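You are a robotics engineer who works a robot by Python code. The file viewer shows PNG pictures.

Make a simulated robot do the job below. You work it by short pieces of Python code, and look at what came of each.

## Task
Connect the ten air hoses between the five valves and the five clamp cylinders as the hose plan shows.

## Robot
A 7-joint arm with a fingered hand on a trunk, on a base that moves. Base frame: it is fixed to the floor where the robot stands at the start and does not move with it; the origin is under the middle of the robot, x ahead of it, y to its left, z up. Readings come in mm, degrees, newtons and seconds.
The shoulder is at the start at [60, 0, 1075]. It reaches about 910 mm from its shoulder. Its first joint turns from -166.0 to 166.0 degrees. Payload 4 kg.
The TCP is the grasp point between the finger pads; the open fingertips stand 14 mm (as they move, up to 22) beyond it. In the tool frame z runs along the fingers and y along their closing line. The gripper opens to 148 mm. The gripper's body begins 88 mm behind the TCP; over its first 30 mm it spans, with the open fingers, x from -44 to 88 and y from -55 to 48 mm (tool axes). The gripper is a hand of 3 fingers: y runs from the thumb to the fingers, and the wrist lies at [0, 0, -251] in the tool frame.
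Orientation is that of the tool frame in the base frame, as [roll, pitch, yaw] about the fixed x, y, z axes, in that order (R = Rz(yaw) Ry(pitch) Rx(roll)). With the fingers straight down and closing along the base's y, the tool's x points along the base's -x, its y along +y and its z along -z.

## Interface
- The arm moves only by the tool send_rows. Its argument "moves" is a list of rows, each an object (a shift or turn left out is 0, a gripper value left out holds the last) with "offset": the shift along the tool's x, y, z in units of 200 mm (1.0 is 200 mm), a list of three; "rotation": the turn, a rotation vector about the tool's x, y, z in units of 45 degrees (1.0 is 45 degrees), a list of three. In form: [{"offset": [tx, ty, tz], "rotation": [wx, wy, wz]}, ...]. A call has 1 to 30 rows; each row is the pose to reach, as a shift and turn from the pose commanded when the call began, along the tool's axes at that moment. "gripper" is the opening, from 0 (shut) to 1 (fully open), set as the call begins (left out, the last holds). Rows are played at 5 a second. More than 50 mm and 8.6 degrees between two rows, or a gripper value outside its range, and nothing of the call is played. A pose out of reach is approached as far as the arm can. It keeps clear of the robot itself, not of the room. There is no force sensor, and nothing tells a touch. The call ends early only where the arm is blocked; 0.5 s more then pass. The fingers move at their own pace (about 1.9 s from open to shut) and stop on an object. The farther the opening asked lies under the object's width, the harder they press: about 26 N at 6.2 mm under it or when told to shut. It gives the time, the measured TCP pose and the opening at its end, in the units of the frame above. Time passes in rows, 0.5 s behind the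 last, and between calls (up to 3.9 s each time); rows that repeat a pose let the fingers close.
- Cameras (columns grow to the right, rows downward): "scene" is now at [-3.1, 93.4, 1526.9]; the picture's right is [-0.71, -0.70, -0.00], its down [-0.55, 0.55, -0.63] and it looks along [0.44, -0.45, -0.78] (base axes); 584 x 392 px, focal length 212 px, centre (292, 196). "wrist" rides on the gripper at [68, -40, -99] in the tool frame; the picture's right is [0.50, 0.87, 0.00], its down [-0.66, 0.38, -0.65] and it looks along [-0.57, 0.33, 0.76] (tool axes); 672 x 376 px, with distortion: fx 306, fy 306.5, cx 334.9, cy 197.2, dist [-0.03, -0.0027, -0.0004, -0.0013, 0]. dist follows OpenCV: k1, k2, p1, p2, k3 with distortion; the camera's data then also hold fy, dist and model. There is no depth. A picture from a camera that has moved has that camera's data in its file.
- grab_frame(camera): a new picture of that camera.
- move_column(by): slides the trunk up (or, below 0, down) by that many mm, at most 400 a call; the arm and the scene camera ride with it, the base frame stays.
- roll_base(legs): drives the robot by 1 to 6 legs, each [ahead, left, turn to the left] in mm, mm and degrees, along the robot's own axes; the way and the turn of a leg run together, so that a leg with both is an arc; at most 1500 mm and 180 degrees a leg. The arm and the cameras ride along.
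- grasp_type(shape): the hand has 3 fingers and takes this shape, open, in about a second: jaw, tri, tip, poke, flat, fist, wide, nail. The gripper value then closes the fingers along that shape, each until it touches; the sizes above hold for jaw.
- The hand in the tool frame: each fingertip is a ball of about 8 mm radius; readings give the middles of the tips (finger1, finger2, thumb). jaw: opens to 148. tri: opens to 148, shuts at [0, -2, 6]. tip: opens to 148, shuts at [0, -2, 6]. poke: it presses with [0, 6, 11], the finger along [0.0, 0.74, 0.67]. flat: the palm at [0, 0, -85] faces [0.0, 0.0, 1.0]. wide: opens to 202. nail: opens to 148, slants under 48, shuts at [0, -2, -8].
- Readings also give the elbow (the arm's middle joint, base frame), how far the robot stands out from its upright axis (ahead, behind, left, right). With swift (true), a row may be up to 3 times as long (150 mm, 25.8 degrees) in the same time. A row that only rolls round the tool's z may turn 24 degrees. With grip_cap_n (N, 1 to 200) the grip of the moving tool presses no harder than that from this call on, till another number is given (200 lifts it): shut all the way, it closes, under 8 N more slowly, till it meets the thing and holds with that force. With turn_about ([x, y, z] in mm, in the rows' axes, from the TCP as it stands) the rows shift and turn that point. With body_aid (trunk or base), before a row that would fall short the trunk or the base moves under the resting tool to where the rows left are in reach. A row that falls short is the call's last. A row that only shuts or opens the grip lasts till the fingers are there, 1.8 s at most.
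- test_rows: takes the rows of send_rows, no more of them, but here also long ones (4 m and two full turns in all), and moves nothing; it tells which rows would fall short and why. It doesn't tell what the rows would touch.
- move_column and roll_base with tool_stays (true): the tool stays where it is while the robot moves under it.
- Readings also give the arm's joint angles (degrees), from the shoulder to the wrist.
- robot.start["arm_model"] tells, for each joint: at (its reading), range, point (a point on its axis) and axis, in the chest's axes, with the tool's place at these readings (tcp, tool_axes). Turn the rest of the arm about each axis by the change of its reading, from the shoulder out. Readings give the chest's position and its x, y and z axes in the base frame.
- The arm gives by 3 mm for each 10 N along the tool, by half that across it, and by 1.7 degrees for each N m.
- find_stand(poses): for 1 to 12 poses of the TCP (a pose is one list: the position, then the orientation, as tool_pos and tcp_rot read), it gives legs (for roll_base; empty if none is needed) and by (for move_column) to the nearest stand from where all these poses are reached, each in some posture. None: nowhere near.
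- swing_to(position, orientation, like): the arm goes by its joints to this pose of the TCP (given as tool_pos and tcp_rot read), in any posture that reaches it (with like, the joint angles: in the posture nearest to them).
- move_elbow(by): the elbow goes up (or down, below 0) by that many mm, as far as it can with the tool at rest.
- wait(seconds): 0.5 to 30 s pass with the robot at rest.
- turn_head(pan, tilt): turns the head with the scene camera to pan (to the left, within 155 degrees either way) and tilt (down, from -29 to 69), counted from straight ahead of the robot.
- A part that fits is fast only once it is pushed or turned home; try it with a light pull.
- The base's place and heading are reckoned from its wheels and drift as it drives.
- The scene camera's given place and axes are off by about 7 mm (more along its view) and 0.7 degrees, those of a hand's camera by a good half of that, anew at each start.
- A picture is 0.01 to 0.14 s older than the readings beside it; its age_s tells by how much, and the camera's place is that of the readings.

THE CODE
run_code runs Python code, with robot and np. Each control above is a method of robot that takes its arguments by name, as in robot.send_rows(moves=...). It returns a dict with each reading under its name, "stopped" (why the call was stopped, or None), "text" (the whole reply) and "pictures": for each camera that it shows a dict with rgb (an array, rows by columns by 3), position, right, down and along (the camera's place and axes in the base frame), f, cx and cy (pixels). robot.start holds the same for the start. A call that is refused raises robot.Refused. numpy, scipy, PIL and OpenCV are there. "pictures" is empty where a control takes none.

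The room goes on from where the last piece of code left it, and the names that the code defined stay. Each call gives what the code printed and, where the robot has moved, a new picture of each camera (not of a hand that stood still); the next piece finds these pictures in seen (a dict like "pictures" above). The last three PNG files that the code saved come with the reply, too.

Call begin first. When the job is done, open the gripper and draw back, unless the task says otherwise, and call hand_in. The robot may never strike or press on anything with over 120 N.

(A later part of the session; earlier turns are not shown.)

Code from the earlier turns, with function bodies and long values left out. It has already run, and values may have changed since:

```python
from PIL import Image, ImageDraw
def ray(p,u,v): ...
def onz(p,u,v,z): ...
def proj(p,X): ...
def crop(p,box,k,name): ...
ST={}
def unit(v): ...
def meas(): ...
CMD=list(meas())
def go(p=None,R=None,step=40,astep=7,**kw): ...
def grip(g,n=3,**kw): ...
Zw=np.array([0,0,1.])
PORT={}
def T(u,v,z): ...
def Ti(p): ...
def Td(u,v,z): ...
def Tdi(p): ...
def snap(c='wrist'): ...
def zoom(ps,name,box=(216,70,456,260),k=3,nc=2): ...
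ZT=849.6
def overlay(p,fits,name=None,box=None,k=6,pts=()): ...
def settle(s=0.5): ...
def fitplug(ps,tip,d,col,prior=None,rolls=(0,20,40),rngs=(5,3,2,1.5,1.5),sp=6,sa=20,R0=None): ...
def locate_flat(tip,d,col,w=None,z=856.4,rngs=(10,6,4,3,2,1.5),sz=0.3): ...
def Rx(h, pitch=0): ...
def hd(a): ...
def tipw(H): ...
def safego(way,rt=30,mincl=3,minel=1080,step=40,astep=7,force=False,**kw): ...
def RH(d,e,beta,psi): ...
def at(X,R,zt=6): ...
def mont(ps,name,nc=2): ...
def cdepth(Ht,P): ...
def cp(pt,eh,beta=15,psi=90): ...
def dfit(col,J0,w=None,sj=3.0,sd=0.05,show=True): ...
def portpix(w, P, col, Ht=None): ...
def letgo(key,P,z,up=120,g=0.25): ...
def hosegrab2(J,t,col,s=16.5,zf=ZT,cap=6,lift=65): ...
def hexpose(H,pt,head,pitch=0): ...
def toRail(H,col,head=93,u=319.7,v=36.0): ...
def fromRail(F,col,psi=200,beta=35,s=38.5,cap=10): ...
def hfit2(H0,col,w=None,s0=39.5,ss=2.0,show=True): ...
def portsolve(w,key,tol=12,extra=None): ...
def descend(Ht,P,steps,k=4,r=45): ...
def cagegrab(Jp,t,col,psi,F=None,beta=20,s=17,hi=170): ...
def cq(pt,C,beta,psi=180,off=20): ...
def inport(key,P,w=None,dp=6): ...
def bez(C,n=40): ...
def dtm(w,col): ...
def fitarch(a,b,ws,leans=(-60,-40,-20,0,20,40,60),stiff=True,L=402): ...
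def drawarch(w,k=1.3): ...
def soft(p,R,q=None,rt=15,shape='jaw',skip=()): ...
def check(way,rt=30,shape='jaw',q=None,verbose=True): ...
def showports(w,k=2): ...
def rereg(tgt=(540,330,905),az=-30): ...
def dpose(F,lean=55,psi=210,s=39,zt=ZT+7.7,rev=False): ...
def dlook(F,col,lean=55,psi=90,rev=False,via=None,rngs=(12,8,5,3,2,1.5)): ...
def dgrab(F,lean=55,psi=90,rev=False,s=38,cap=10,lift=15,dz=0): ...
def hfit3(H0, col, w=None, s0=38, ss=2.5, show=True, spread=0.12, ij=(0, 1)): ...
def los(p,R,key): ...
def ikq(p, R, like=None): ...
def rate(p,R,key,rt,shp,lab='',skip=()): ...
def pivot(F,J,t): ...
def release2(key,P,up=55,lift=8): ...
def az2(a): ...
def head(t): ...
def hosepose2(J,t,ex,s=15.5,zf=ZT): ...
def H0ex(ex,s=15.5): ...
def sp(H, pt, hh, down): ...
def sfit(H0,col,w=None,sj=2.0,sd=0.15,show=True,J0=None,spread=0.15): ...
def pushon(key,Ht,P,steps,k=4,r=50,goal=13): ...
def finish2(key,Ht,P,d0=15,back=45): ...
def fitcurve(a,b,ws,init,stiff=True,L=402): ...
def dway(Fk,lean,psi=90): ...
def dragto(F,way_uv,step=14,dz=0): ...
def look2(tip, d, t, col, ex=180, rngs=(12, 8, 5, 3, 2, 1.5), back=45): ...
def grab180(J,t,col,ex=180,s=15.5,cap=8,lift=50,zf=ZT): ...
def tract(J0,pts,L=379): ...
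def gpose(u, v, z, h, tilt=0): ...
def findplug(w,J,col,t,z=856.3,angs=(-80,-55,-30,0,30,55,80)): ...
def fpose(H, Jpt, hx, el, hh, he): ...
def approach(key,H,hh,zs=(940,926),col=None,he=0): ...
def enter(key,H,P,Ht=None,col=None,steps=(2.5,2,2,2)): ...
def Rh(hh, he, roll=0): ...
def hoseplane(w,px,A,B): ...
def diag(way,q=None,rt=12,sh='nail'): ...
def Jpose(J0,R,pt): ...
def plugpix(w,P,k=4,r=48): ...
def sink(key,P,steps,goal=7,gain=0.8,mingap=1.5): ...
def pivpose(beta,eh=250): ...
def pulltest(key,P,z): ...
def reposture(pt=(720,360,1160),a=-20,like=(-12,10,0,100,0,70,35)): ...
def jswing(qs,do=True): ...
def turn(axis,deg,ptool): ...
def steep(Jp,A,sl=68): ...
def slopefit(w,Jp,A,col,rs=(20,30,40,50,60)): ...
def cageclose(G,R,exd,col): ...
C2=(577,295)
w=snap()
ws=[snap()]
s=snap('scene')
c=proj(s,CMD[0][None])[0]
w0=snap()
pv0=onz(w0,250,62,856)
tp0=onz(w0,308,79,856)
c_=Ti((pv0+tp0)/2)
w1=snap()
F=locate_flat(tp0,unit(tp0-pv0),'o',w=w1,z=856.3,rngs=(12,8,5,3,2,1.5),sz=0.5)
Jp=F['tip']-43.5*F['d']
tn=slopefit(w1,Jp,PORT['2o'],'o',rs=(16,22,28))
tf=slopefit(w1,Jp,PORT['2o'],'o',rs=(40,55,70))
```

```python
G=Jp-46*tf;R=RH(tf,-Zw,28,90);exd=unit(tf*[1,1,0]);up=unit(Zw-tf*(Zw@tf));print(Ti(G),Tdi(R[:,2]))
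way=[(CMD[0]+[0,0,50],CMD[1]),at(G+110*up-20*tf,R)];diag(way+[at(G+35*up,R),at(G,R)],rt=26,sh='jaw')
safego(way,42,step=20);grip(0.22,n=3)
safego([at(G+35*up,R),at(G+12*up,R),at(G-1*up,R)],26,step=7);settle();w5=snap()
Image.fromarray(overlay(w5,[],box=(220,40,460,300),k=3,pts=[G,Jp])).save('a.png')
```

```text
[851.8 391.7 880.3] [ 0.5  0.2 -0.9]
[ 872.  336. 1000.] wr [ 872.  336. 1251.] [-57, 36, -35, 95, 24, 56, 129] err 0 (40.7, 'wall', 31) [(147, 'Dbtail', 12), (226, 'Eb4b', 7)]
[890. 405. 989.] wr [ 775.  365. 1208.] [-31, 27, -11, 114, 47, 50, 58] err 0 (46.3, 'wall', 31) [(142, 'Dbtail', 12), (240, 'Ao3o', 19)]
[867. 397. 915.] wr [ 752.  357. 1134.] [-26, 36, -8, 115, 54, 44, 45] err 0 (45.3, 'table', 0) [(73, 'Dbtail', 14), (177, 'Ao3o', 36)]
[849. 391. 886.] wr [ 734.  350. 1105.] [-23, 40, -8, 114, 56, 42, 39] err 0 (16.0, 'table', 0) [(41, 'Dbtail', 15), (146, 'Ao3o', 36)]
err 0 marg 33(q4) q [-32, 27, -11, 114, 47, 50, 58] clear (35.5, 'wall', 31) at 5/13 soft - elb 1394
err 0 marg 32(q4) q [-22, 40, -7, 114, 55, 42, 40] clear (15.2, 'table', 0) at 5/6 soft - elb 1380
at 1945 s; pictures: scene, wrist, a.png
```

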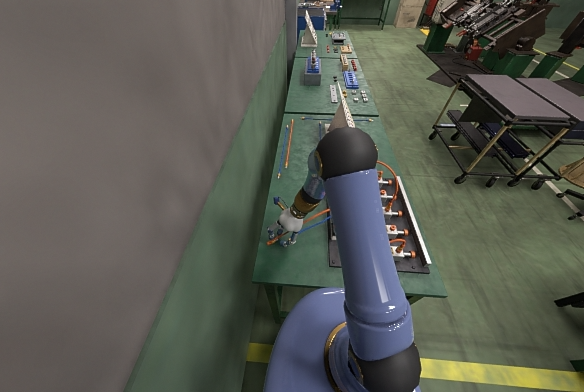

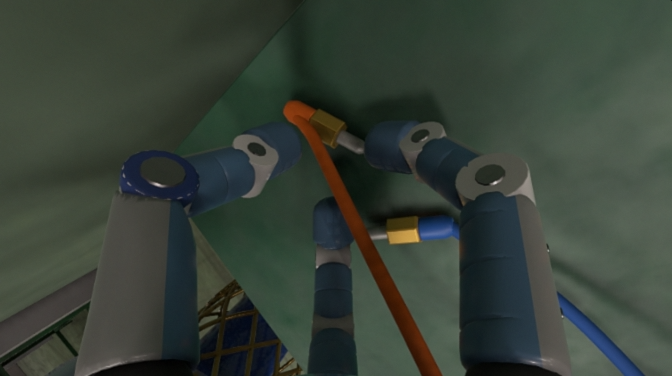

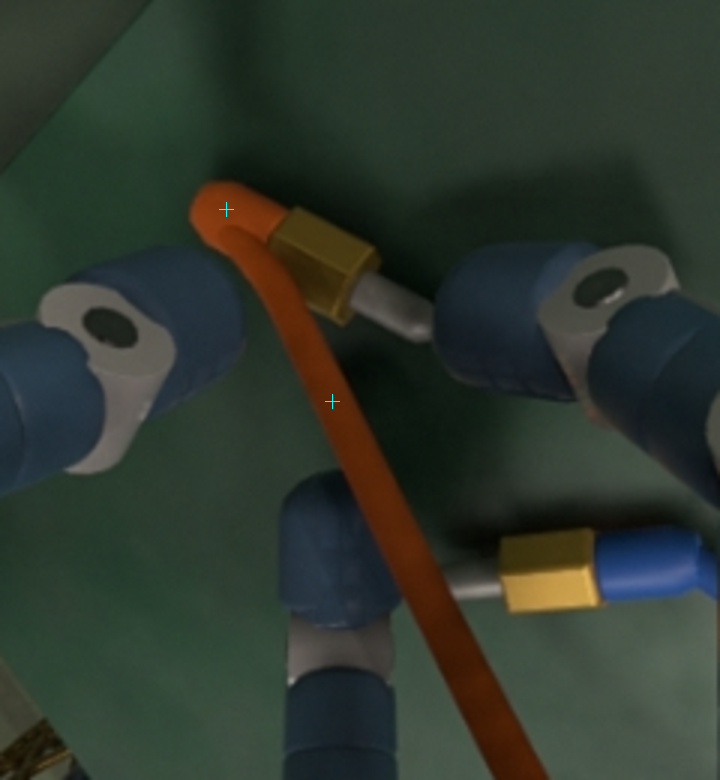

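```python
print(grip(0,n=6,grip_cap_n=8));w6=snap()
safego([cq((845,395,930),C2,-22,90,0),cq((810,415,975),C2,-8,90,0),cq((770,435,975),C2,0,90,0)],10,step=8,astep=3);settle(2);w8=snap();print(ST['finger_gap'],ST['fingertips'])
zoom([w6,w8],'a.png',(220,20,440,280),3,2);H=dfit('o',np.array([-3,-12,48.]),w8,sj=8);Image.fromarray(H['img']).save('b.png');print(Ti(tipw(H)[0]))
```

```text
(0.1, [[8.5, 4.4, 8.4], [-8.6, 5.3, 8.1], [-0.2, -11.5, 7.6]])
err 0 marg 20(q4) q [-49, 16, -25, 127, 11, 39, 70] clear (36.1, 'table', 12) at 0/10 soft - elb 1394
0.1 [[8.5, 4.4, 8.4], [-9.6, 5.2, 8.4], [0.4, -9.6, 7.0]]
dangle tip [ -6.   -4.7 102.7] J [-7.1 -4.6 56.7] off [ 1.  -0.9] score 39.5 46 sd [0.6 0.3 1.4]
[770.5 441.4 877.9]
at 1955 s; pictures: scene, wrist, a.png, b.png
```

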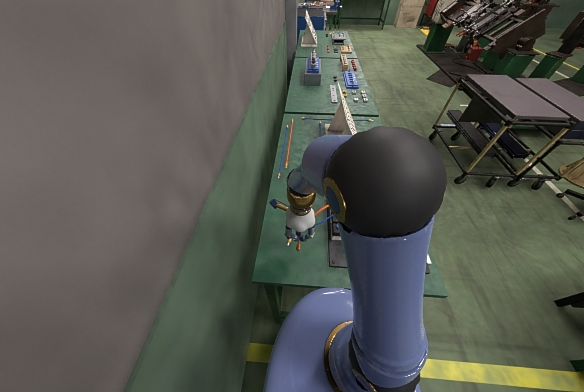

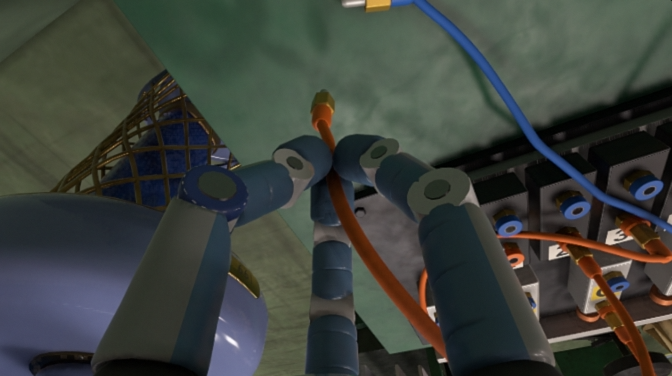

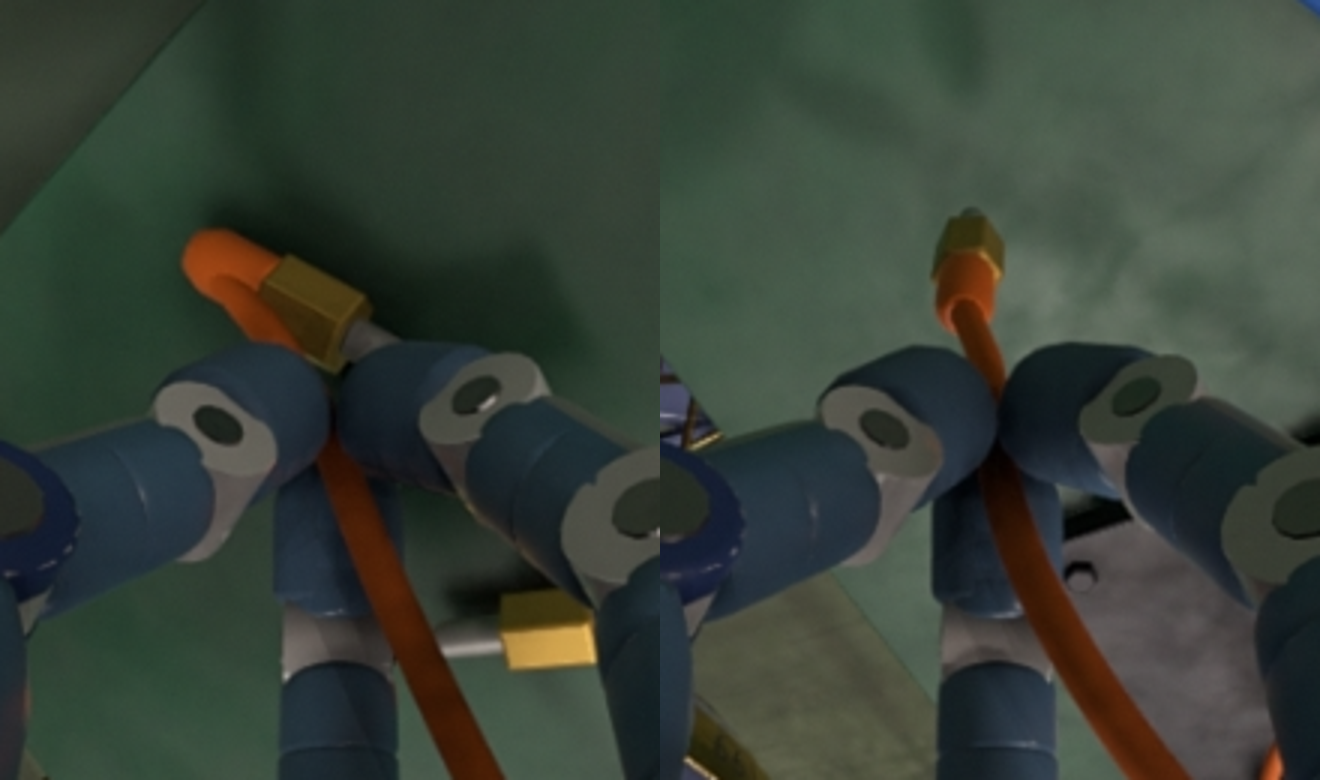

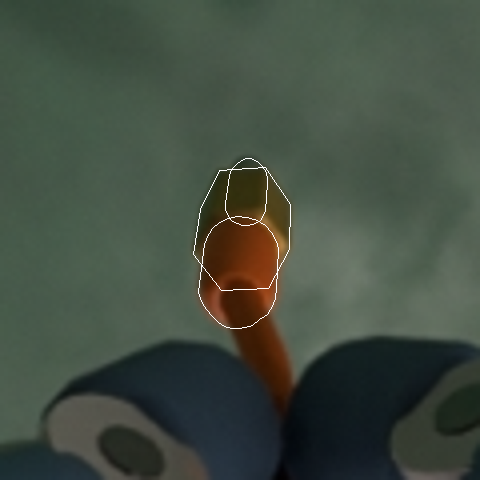

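```python
def shorten(H,col,want=22.5,g=0.04):
    tz=Ti(tipw(H)[0])[2];R=CMD[1];go(CMD[0]-[0,0,tz-ZT+1],step=4);w0=snap();print(grip(g,n=3));w1=snap()
    dz=H['J'][2]-want;lat=R@np.array([H['J'][0]+1,H['J'][1]+1,0])
    go(CMD[0]+lat*0.8-[0,0,dz],step=3);w2=snap();print(grip(0,n=4,grip_cap_n=10));go(CMD[0]+[0,0,55],step=7);settle(2);w3=snap()
    zoom([w0,w1,w2,w3],'a.png',(250,50,430,250),2.4,4);H=dfit(col,np.array([-1,-1,want]),w3,sj=5);Image.fromarray(H['img']).save('b.png');return H
H=shorten(H,'o')
```

```text
(7.4, [[9.4, 6.4, 6.5], [-9.0, 5.9, 5.3], [-0.5, -11.3, 6.4]])
(0.1, [[9.1, 3.8, 8.3], [-8.7, 4.6, 7.6], [0.0, -9.4, 7.6]])
dangle tip [ 4.7 -2.9 66.8] J [ 1.6 -4.7 20.9] off [ 0.5 -4.3] score 11.4 15 sd [1.3 0.7 3.1]
at 1966 s; pictures: scene, wrist, a.png, b.png
```

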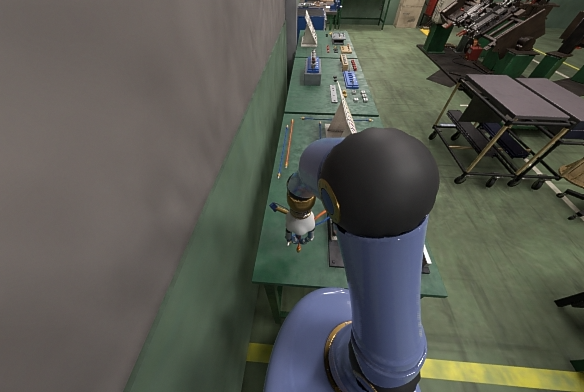

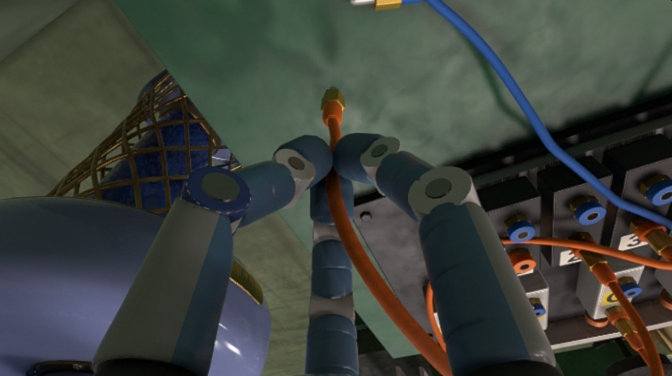

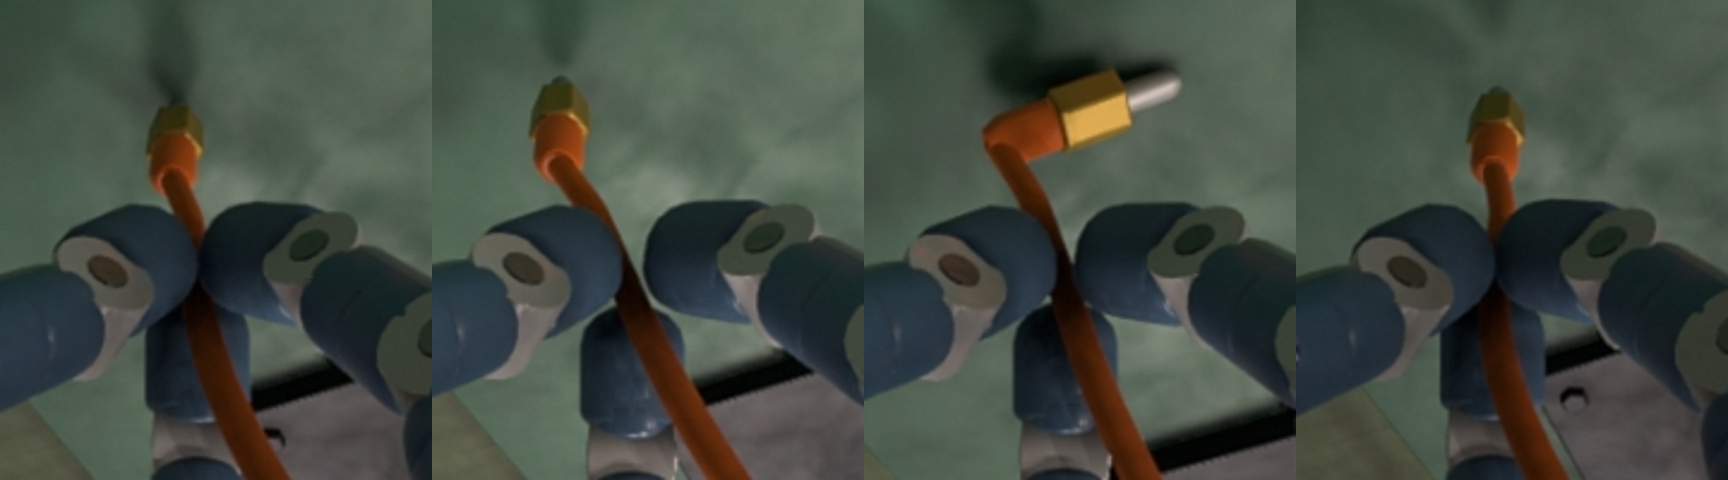

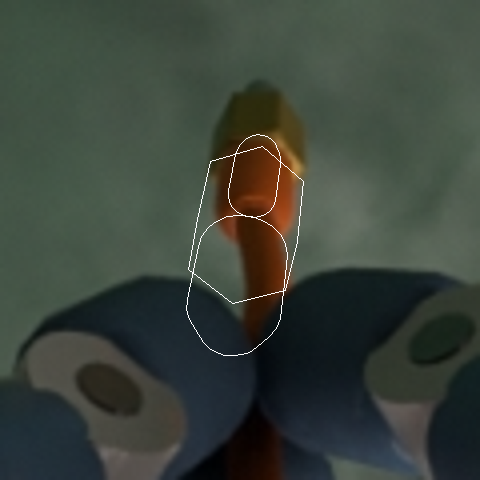

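```python
H=dfit('o',np.array([-3,-3,55.]),sj=8);tz=Ti(tipw(H)[0])[2];print(tz)
go(CMD[0]-[0,0,tz-ZT-2],step=5);print(grip(0.04,n=2));go(CMD[0]-[0,0,44],step=4);settle(0.5);w=snap()
def findflat(w,J,col,z=856.3):
    best=None
    for a in range(0,360,30):
        d=hd(a);F=fitplug([w],J+43.5*d,d,col,prior=lambda t,dd:[(t[2]-20*dd[2]-z)/1.5,dd[2]/0.06],rngs=(12,8,5,3,2,1.5),sp=12,sa=20)
        if F and (best is None or F['score']>best['score']): best=F
    F=best;F['w']=w;F['img']=overlay(w,[F],k=4);F['Jp']=F['tip']-43.5*F['d'];print('pivot',Ti(F['Jp']),'d',Tdi(F['d']*100),'score',F['score']);return F
C=CMD[0]+CMD[1]@[0,0,6];print(Ti(C));F=findflat(w,np.array([*(C+Td(8,8,0))[:2],T(0,0,855)[2]]),'o');Image.fromarray(F['img']).save('a.png')
```

```text
dangle tip [ -2.4  -0.4 104.9] J [-3.1  0.4 58.9] off [ 1.4 -0. ] score 37.3 44 sd [0.5 0.3 1.4]
867.7677832409868
(8.1, [[7.8, 5.1, 4.8], [-9.1, 4.1, 5.7], [0.3, -10.4, 5.4]])
[769.4 440.6 906.3]
pivot [781.8 467.5 854.2] d [99.9 -3.5  4.1] score 19.9
at 1972 s; pictures: scene, wrist, a.png
```

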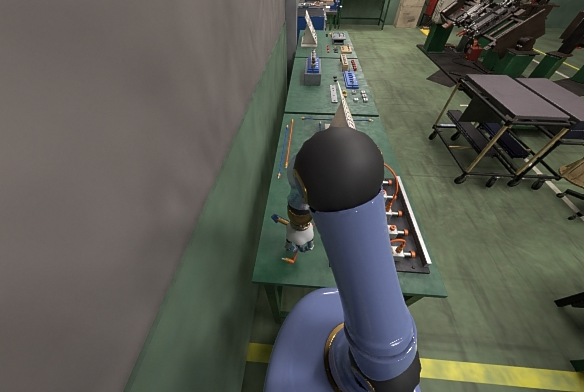

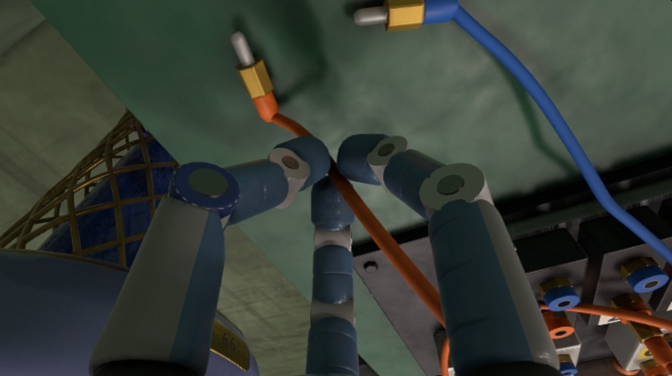

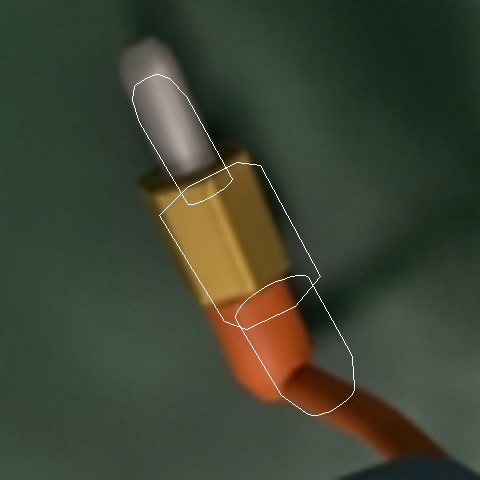

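```python
tp0=onz(w,237,36,856.3);pv0=onz(w,268,114,855.5);F=locate_flat(tp0,unit((tp0-pv0)*[1,1,0]),'o',w=w,z=856.3,rngs=(6,4,3,2,1.5),sz=0.5);Jp=F['tip']-43.5*F['d'];u_=unit(C-Jp);print(Ti(Jp),Tdi(u_),np.linalg.norm(C-Jp),head(u_))
R=cp((0,0,0),232,-24)[1]
safego([at(C,R),at(Jp+40*u_,R),at(Jp+25*u_,R)],12,step=3,astep=3);settle(0.5);w1=snap()
Image.fromarray(overlay(w1,[F],box=(220,40,440,260),k=3.5,pts=[Jp])).save('a.png') if False else crop(w1,(220,30,440,250),4,'a.png');print(proj(w1,Jp[None]),ST['fingertips'])
```

```text
plug [828.8 464.7 855.5] [ 98.4 -17.3   3.4] score 87.6 107
[786.  472.2 854. ] [-0.3 -0.5  0.8] 63.33779302212628 -117.660136492553
err 0 marg 18(q4) q [-18, 37, -4, 121, 32, 42, 25] clear (14.2, 'table', 0) at 7/8 soft - elb 1395
[[320.3 141.6]] [[9.0, 6.3, 5.8], [-8.4, 4.6, 6.0], [0.2, -10.9, 6.0]]
at 1977 s; pictures: scene, wrist, a.png
```

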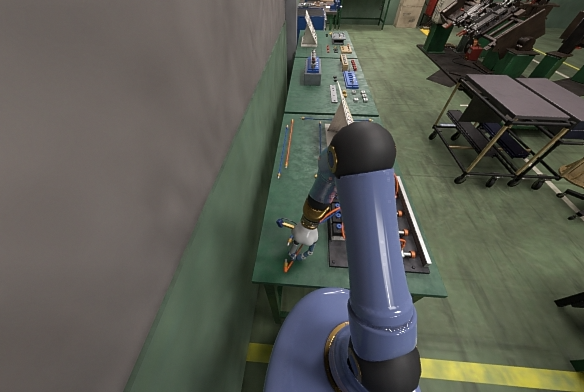

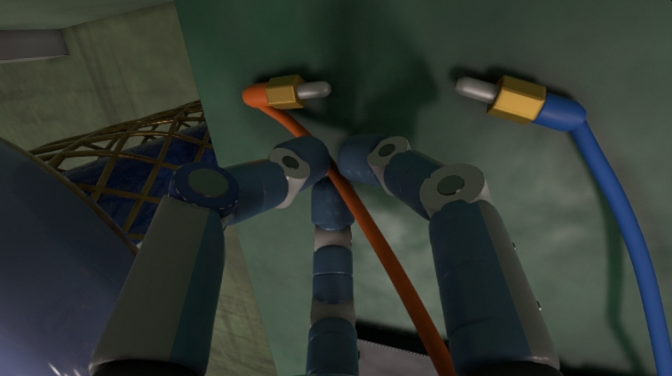

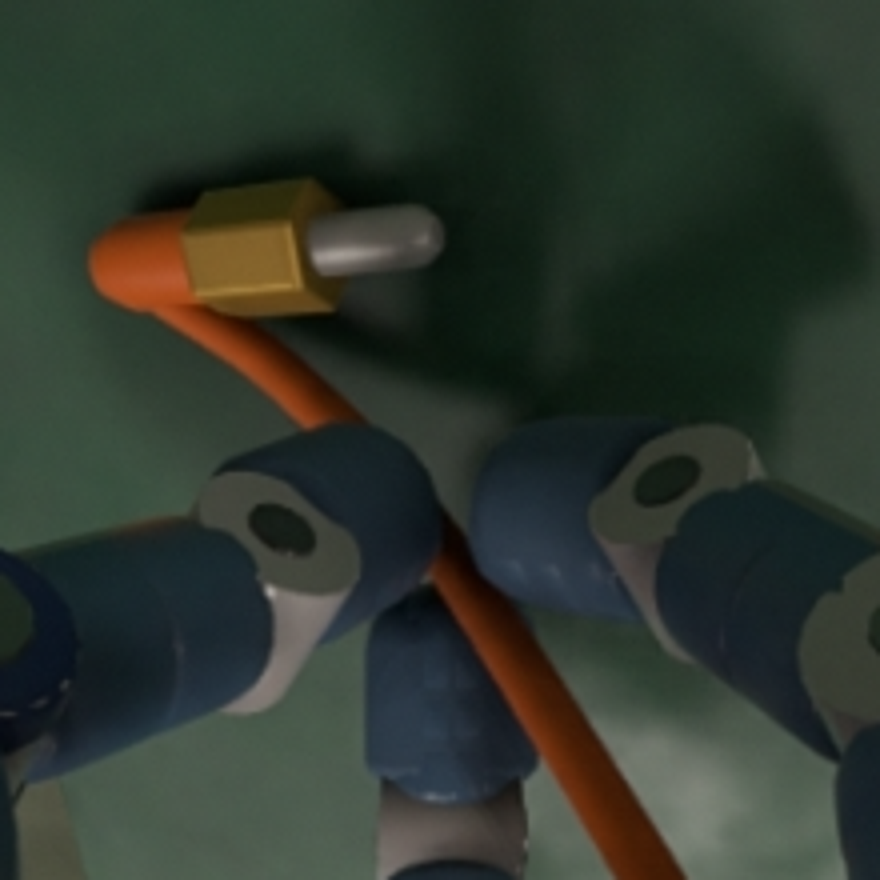

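```python
def rad(r,az,z,beta,C=C2): return cq((C[0]+r*np.cos(np.radians(az)),C[1]+r*np.sin(np.radians(az)),z),C,beta,90,0)
grip(0,n=2,grip_cap_n=5)
way=[rad(250,37,935,-30),rad(275,35,945,-50),rad(290,35,945,-58)];diag(way+[rad(345,35,940,-58)],rt=12,sh='jaw')
safego(way,12,step=7,astep=3);grip(0.04,n=2);ws=[]
for r_ in (300,312,324):
    go(*rad(r_,35,945,-58),step=3);settle(0.5);ws.append(snap())
mont([np.array(Image.fromarray(w_['rgb']).crop((250,60,480,330)).resize((575,675),Image.BICUBIC)) for w_ in ws],'a.png',3)
```

```text
[774. 444. 940.] wr [ 674.  368. 1158.] [-13, 29, -6, 121, 38, 52, 31] err 0 (74.0, 'table', 0) [(82, 'Dbtail', 1), (129, 'Ao3o', 19)]
[799. 450. 949.] wr [ 641.  340. 1110.] [-4, 39, -1, 116, 46, 66, 23] err 0 (82.4, 'table', 0) [(85, 'Dbtail', 6), (113, 'Ao3o', 36)]
[810. 458. 948.] wr [ 636.  336. 1081.] [-2, 43, 1, 114, 48, 71, 20] err 0 (81.9, 'table', 0) [(80, 'Dbtail', 7), (104, 'Ao3o', 36)]
[855. 490. 943.] wr [ 681.  368. 1076.] [-6, 42, 5, 120, 54, 65, 20] err 0 (76.9, 'table', 0) [(98, 'Dbtail', 7), (134, 'Ao3o', 39)]
err 0 marg 26(q4) q [-2, 43, 1, 114, 48, 71, 20] clear (29.1, 'table', 12) at 0/11 soft - elb 1367
at 1989 s; pictures: scene, wrist, a.png
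```

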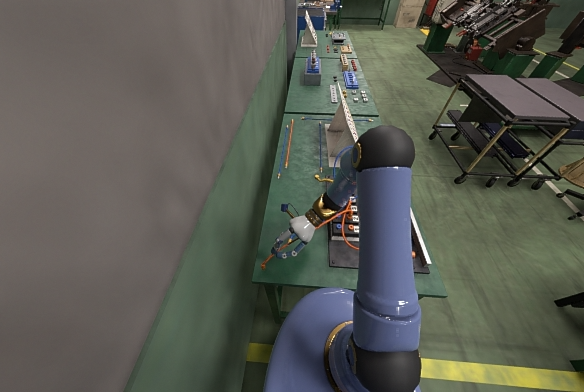

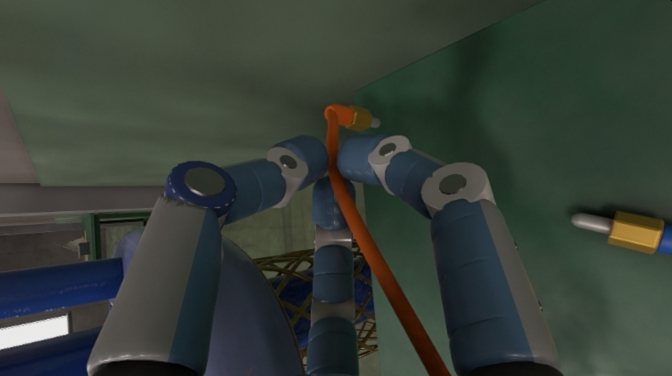

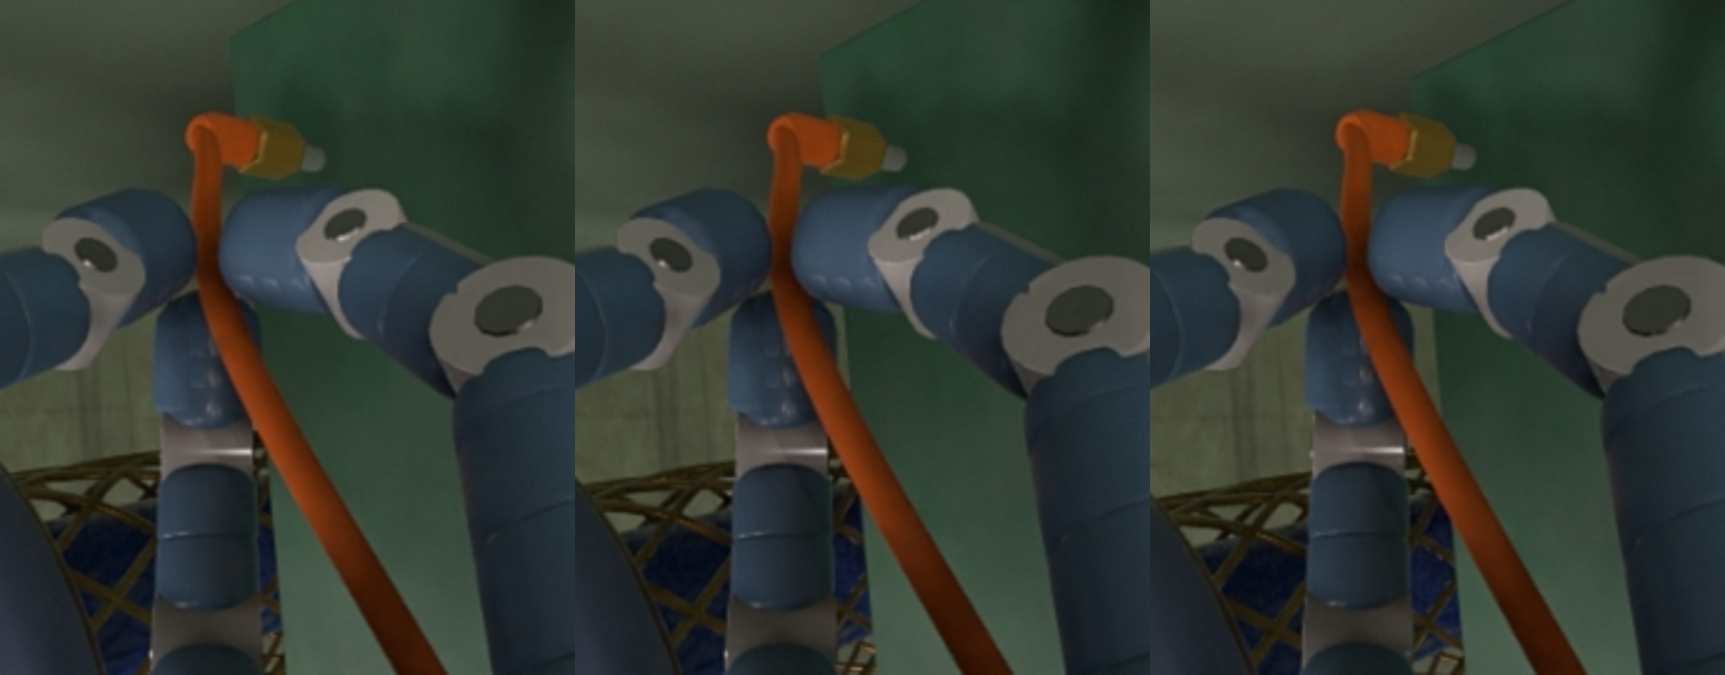

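```python
go(*rad(310,35,945,-58),step=4);grip(0,n=2,grip_cap_n=5);print(grip(0.048,n=3));ws=[snap()]
for r_ in (322,334):
    go(*rad(r_,35,945,-58),step=3);settle(0.5);ws.append(snap());print(Tdi(meas()[0]-CMD[0]),ST['fingertips'])
mont([np.array(Image.fromarray(w_['rgb']).crop((250,40,480,310)).resize((575,675),Image.BICUBIC)) for w_ in ws],'a.png',3)
```

```text
(8.3, [[9.8, 6.4, 6.5], [-10.8, 6.2, 5.6], [0.2, -11.7, 6.1]])
[-0.6 -0.9 -0. ] [[11.0, 6.2, 5.4], [-8.8, 4.7, 6.2], [0.2, -11.7, 6.1]]
[-0.5 -1.3 -0.1] [[8.9, 6.2, 5.1], [-9.6, 6.3, 5.7], [0.2, -11.7, 6.1]]
at 1997 s; pictures: scene, wrist, a.png
```

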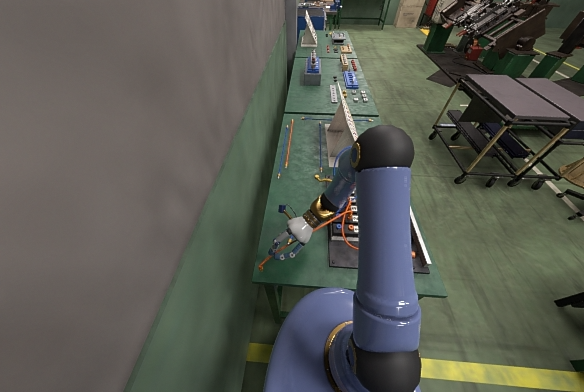

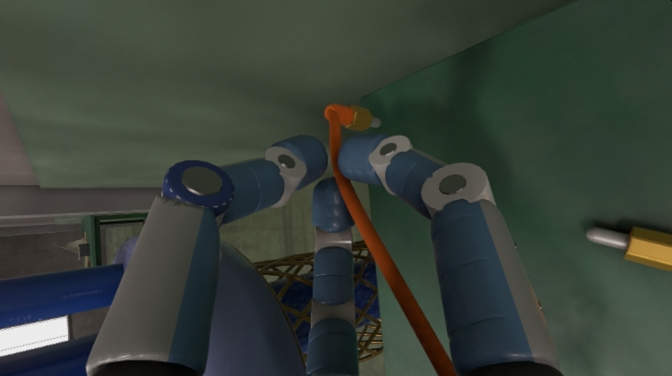

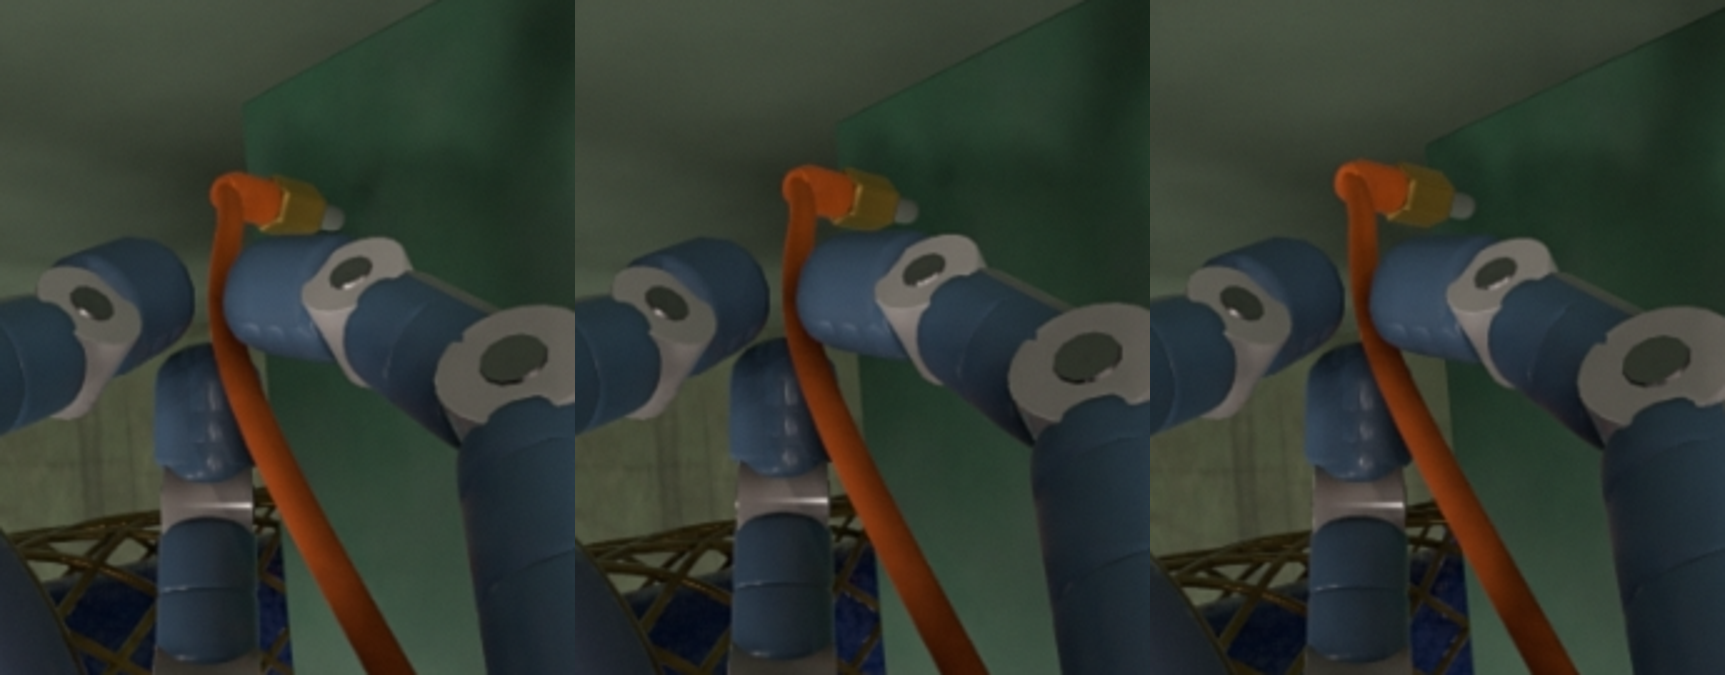

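```python
ws=[];Jc=np.array([-5,2,55.])
for r_ in (334,342,350):
    go(*rad(r_,35,945,-58),step=2);settle(0.5);H=dfit('o',Jc,sj=8);Jc=H['J'];ws.append(H['w']);lag=meas()[0]-CMD[0];print(r_,Tdi(lag),ST['fingertips'])
    if -lag@hd(35)>3.5 or Jc[2]<28: break
mont([np.array(Image.fromarray(w_['rgb']).crop((250,40,480,310)).resize((575,675),Image.BICUBIC)) for w_ in ws],'a.png',3)
```

```text
dangle tip [-2.  39.3 70.8] J [-6.   0.8 45.9] off [ 3.5 -3.7] score 5.6 6 sd [2.4 2.2 4.8]
334 [-0.4 -1.3 -0.1] [[10.1, 4.9, 6.0], [-9.6, 6.3, 5.7], [0.2, -11.7, 6.1]]
dangle tip [-3.5 38.  68. ] J [-4.8 -1.  43.6] off [ 0.8 -1.3] score 6.6 7 sd [1.9 1.2 3.9]
342 [ 0.1 -1.5 -1.2] [[9.9, 6.4, 5.9], [-10.6, 6.2, 5.6], [0.2, -11.7, 6.1]]
dangle tip [-1.5 38.5 68.7] J [-2.1 -0.3 44. ] off [ 0.7 -0.3] score 3.9 6 sd [2.7 3.  6. ]
350 [ 0.5 -0.1 -0.9] [[9.7, 5.3, 5.4], [-10.6, 6.2, 5.6], [0.2, -11.7, 6.1]]
at 2003 s; pictures: scene, wrist, a.png
```

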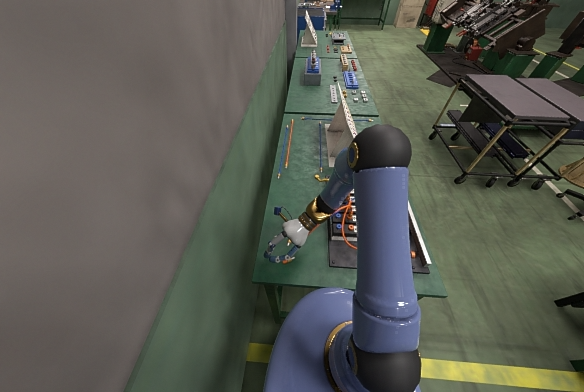

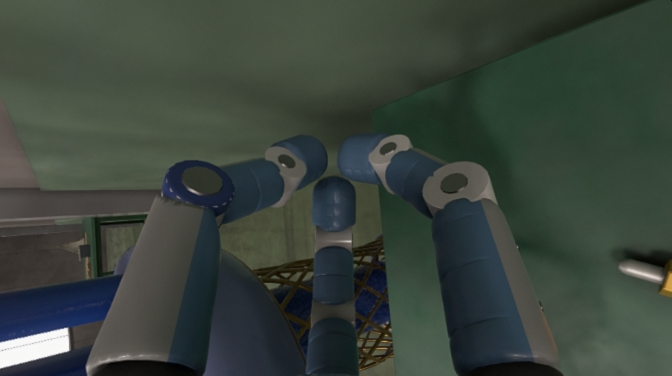

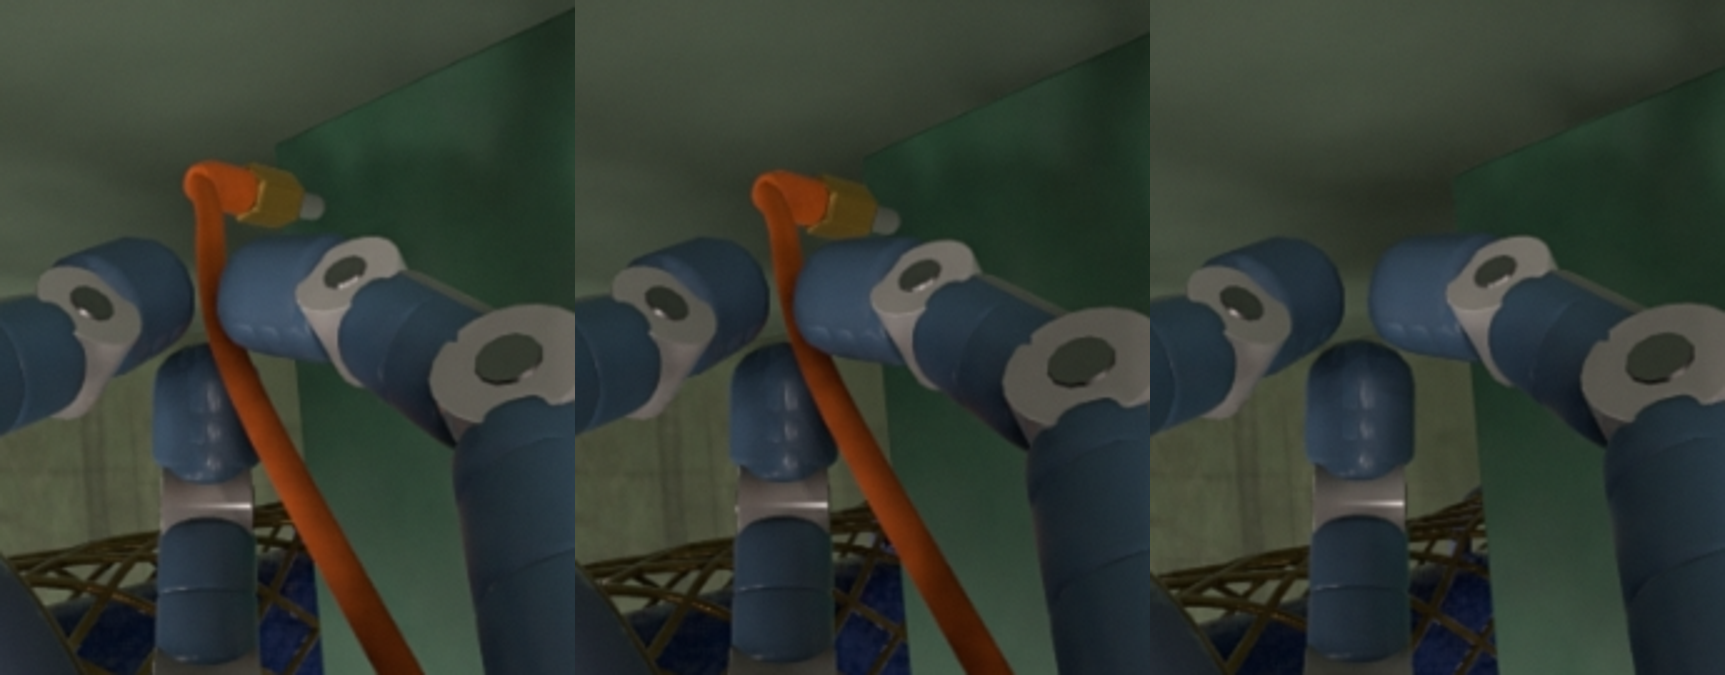

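```python
safego([rad(340,35,1010,-40),(T(830,400,1060),Rx(hd(-75))),(T(810,270,1000),Rx(hd(-100)))],12,step=20,astep=6);grip(0.45,n=3);settle();w0=snap();s=snap('scene');crop(s,(240,140,440,300),5,'a.png')
```

```text
err 0 marg 23(q4) q [-31, 37, -14, 87, 10, 57, 115] clear (59.3, 'wall', 40) at 12/19 soft - elb 1396
at 2009 s; pictures: scene, wrist, a.png
```

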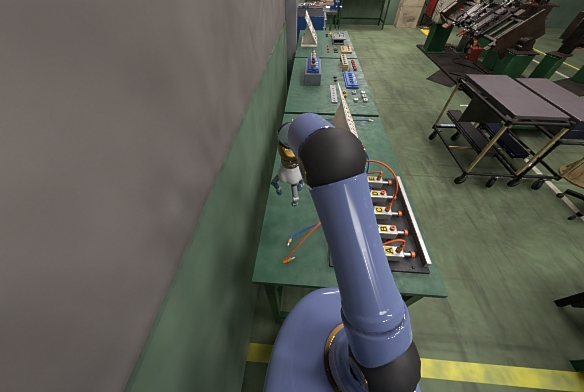

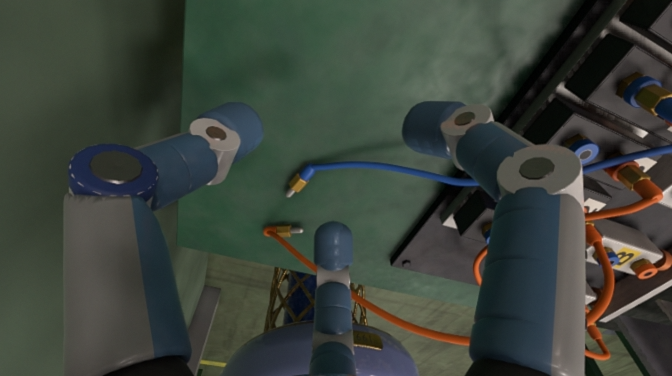

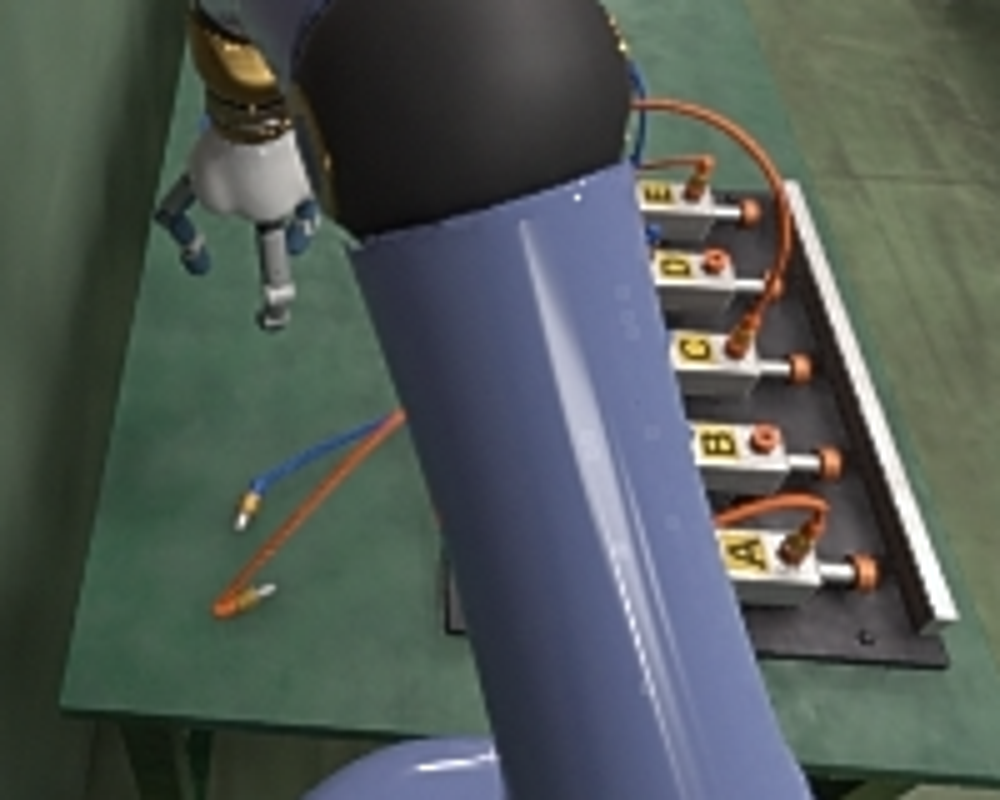

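```python
pv0=onz(w0,268,231,855.5);tp0=onz(w0,303,231,856);print(Ti(pv0),Ti(tp0));c_=Ti(pv0)
safego([(T(c_[0]+5,c_[1]-70,1000),Rx(hd(-115))),(T(c_[0]+5,c_[1]-55,935),Rx(hd(-115)))],42,step=20);settle();w1=snap()
safego([(T(c_[0]+35,c_[1]-25,945),Rx(hd(-60))),(T(c_[0]+35,c_[1]-10,935),Rx(hd(-25)))],42,step=20);settle();w2=snap()
F=fitplug([w1,w2],tp0,unit((tp0-pv0)*[1,1,0]),'o',prior=lambda t,dd:[(t[2]-20*dd[2]-856.3)/1.0,dd[2]/0.04],rngs=(12,8,5,3,2,1.5),sp=15,sa=25);Jp=F['tip']-43.5*F['d'];print(Ti(Jp),Tdi(F['d']),F['score'])
mont([overlay(w_,[F],box=(200,20,500,320),k=2.8) for w_ in (w1,w2)],'a.png',2)
```

```text
[818.3 471.1 854.6] [779.5 456.4 855.1]
err 0 marg 27(q4) q [-44, 27, -15, 120, 12, 35, 136] clear (71.0, 'table', 0) at 8/9 soft - elb 1408
err 0 marg 23(q4) q [-33, 24, 7, 124, -5, 32, 69] clear (10.6, 'wall', 40) at 16/18 soft - elb 1433
[820.8 473.3 856.3] [-0.9 -0.4  0. ] 85.3
at 2016 s; pictures: scene, wrist, a.png
```

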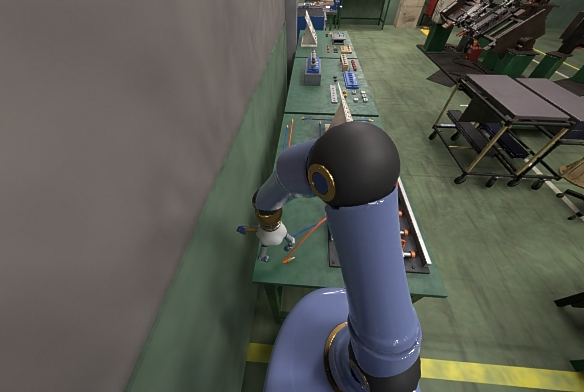

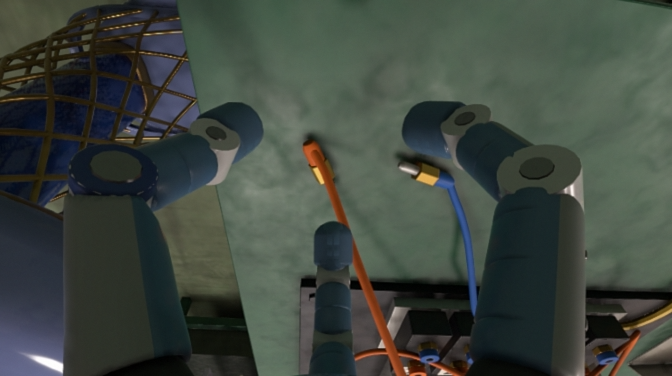

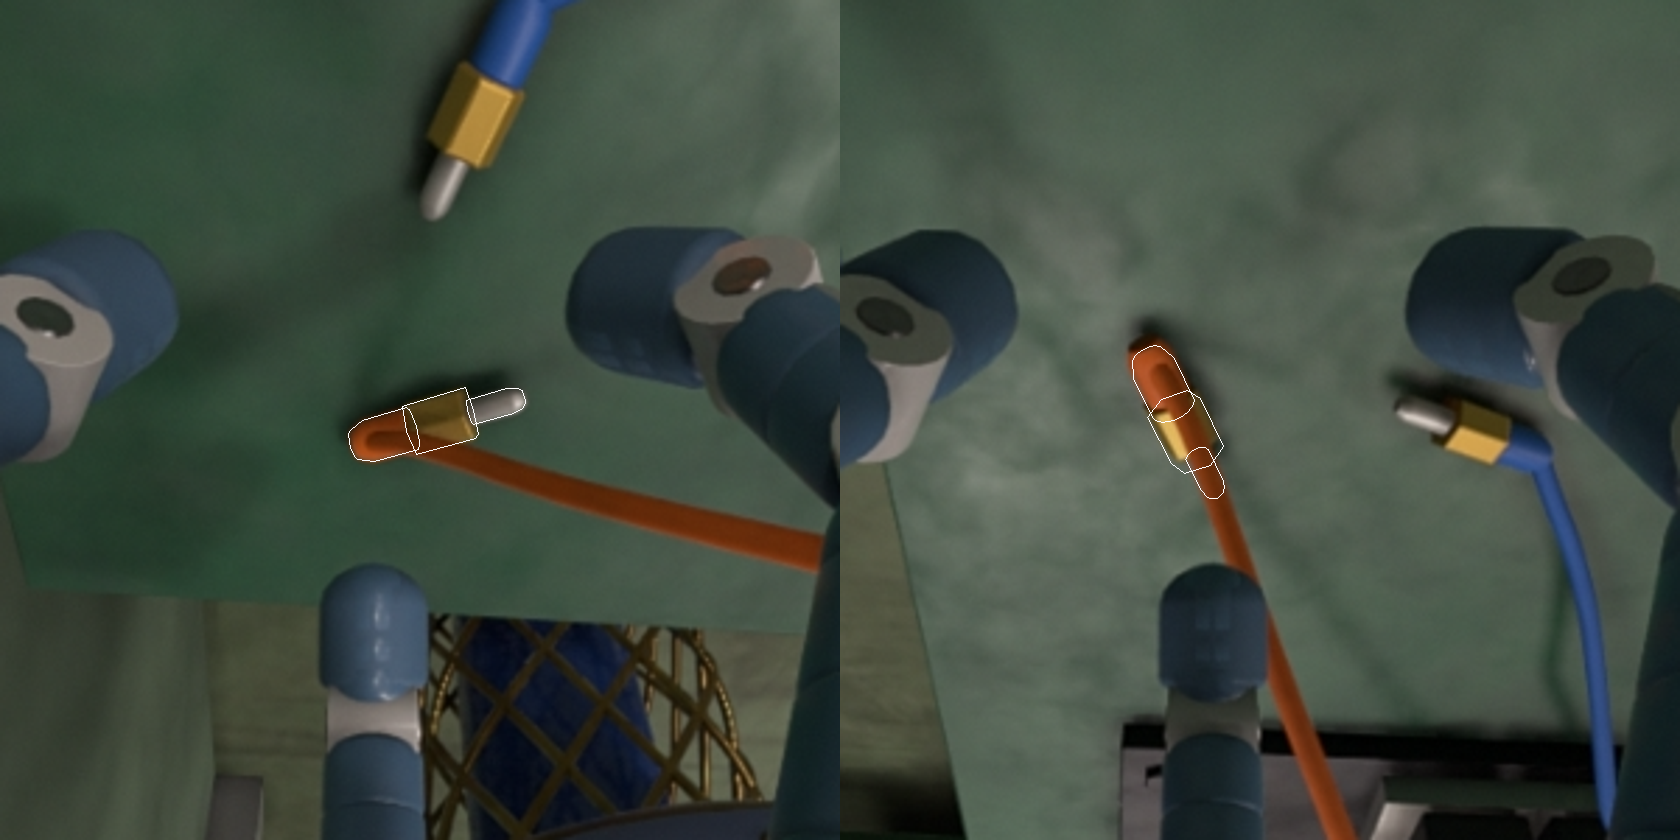

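```python
def rd(w,x,y):
    r=ray(w,x,y);return unit(r[1] if isinstance(r,tuple) else r)
def curve2(wa,pa,wb,pb):
    # points pa in view a against the polyline pb in view b
    ca,cb=np.array(wa['position']),np.array(wb['position']);pb=np.array(pb,float);out=[]
    for x,y in pa:
        r=rd(wa,x,y);X=ca+np.arange(60,400,0.25)[:,None]*r;uv=proj(wb,X);best=np.full(len(X),1e9)
        for a,b in zip(pb[:-1],pb[1:]):
            f_=np.clip((uv-a)@(b-a)/((b-a)@(b-a)),0,1);best=np.minimum(best,np.linalg.norm(uv-a-f_[:,None]*(b-a),axis=1))
        out.append(X[best.argmin()])
    return np.array(out)
z1=lambda x,y:(200+x/2.8-.5,20+y/2.8-.5)
X=curve2(w1,[z1(400,441),z1(440,455),z1(480,468),z1(560,493),z1(650,518),z1(750,542)],w2,[z1(1150-840,350),z1(1185-840,420),z1(1212-840,490),z1(1240-840,565),z1(1280-840,670),z1(1342-840,835)])
prev=Jp
for x in X: e=prev-x;print(Ti(x),'s %.0f slope %.0f head %.0f'%(np.linalg.norm(Jp-x),np.degrees(np.arcsin(-unit(e)[2])),head(e)));prev=x
```

```text
[812.2 464.4 866.1] s 16 slope 39 head 46
[803.8 457.6 879.4] s 33 slope 51 head 39
[796.2 452.  890.3] s 47 slope 49 head 37
[783.4 442.4 908.5] s 71 slope 49 head 37
[771.5 433.9 924. ] s 93 slope 46 head 35
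[760.2 426.2 937. ] s 111 slope 44 head 34
at 2016 s; pictures: none, as the robot has not moved
```

```python
tf=unit(X[0]-X[2]);G=X[1]+3.5*tf;R=RH(tf,-Zw,22,90);up=unit(Zw-tf*(Zw@tf));exd=unit(tf*[1,1,0]);print(Ti(G))
safego([(CMD[0]+[0,0,40],CMD[1]),at(G+90*up-35*tf,R)],42,step=20);grip(0.2,n=3)
safego([at(G+35*up,R),at(G+12*up,R),at(G,R)],24,step=6);settle();w5=snap()
Image.fromarray(overlay(w5,[],box=(220,40,460,300),k=3,pts=[G,Jp,X[2],X[3]])).save('a.png')
```

```text
[805.5 459.  876.7]
err 0 marg 19(q4) q [-18, 19, 11, 128, 23, 39, 62] clear (10.9, 'wall', 40) at 0/9 soft - elb 1448
err 0 marg 19(q4) q [-11, 33, 10, 126, 25, 29, 50] clear (15.0, 'table', 0) at 4/5 soft - elb 1410
at 2024 s; pictures: scene, wrist, a.png
```

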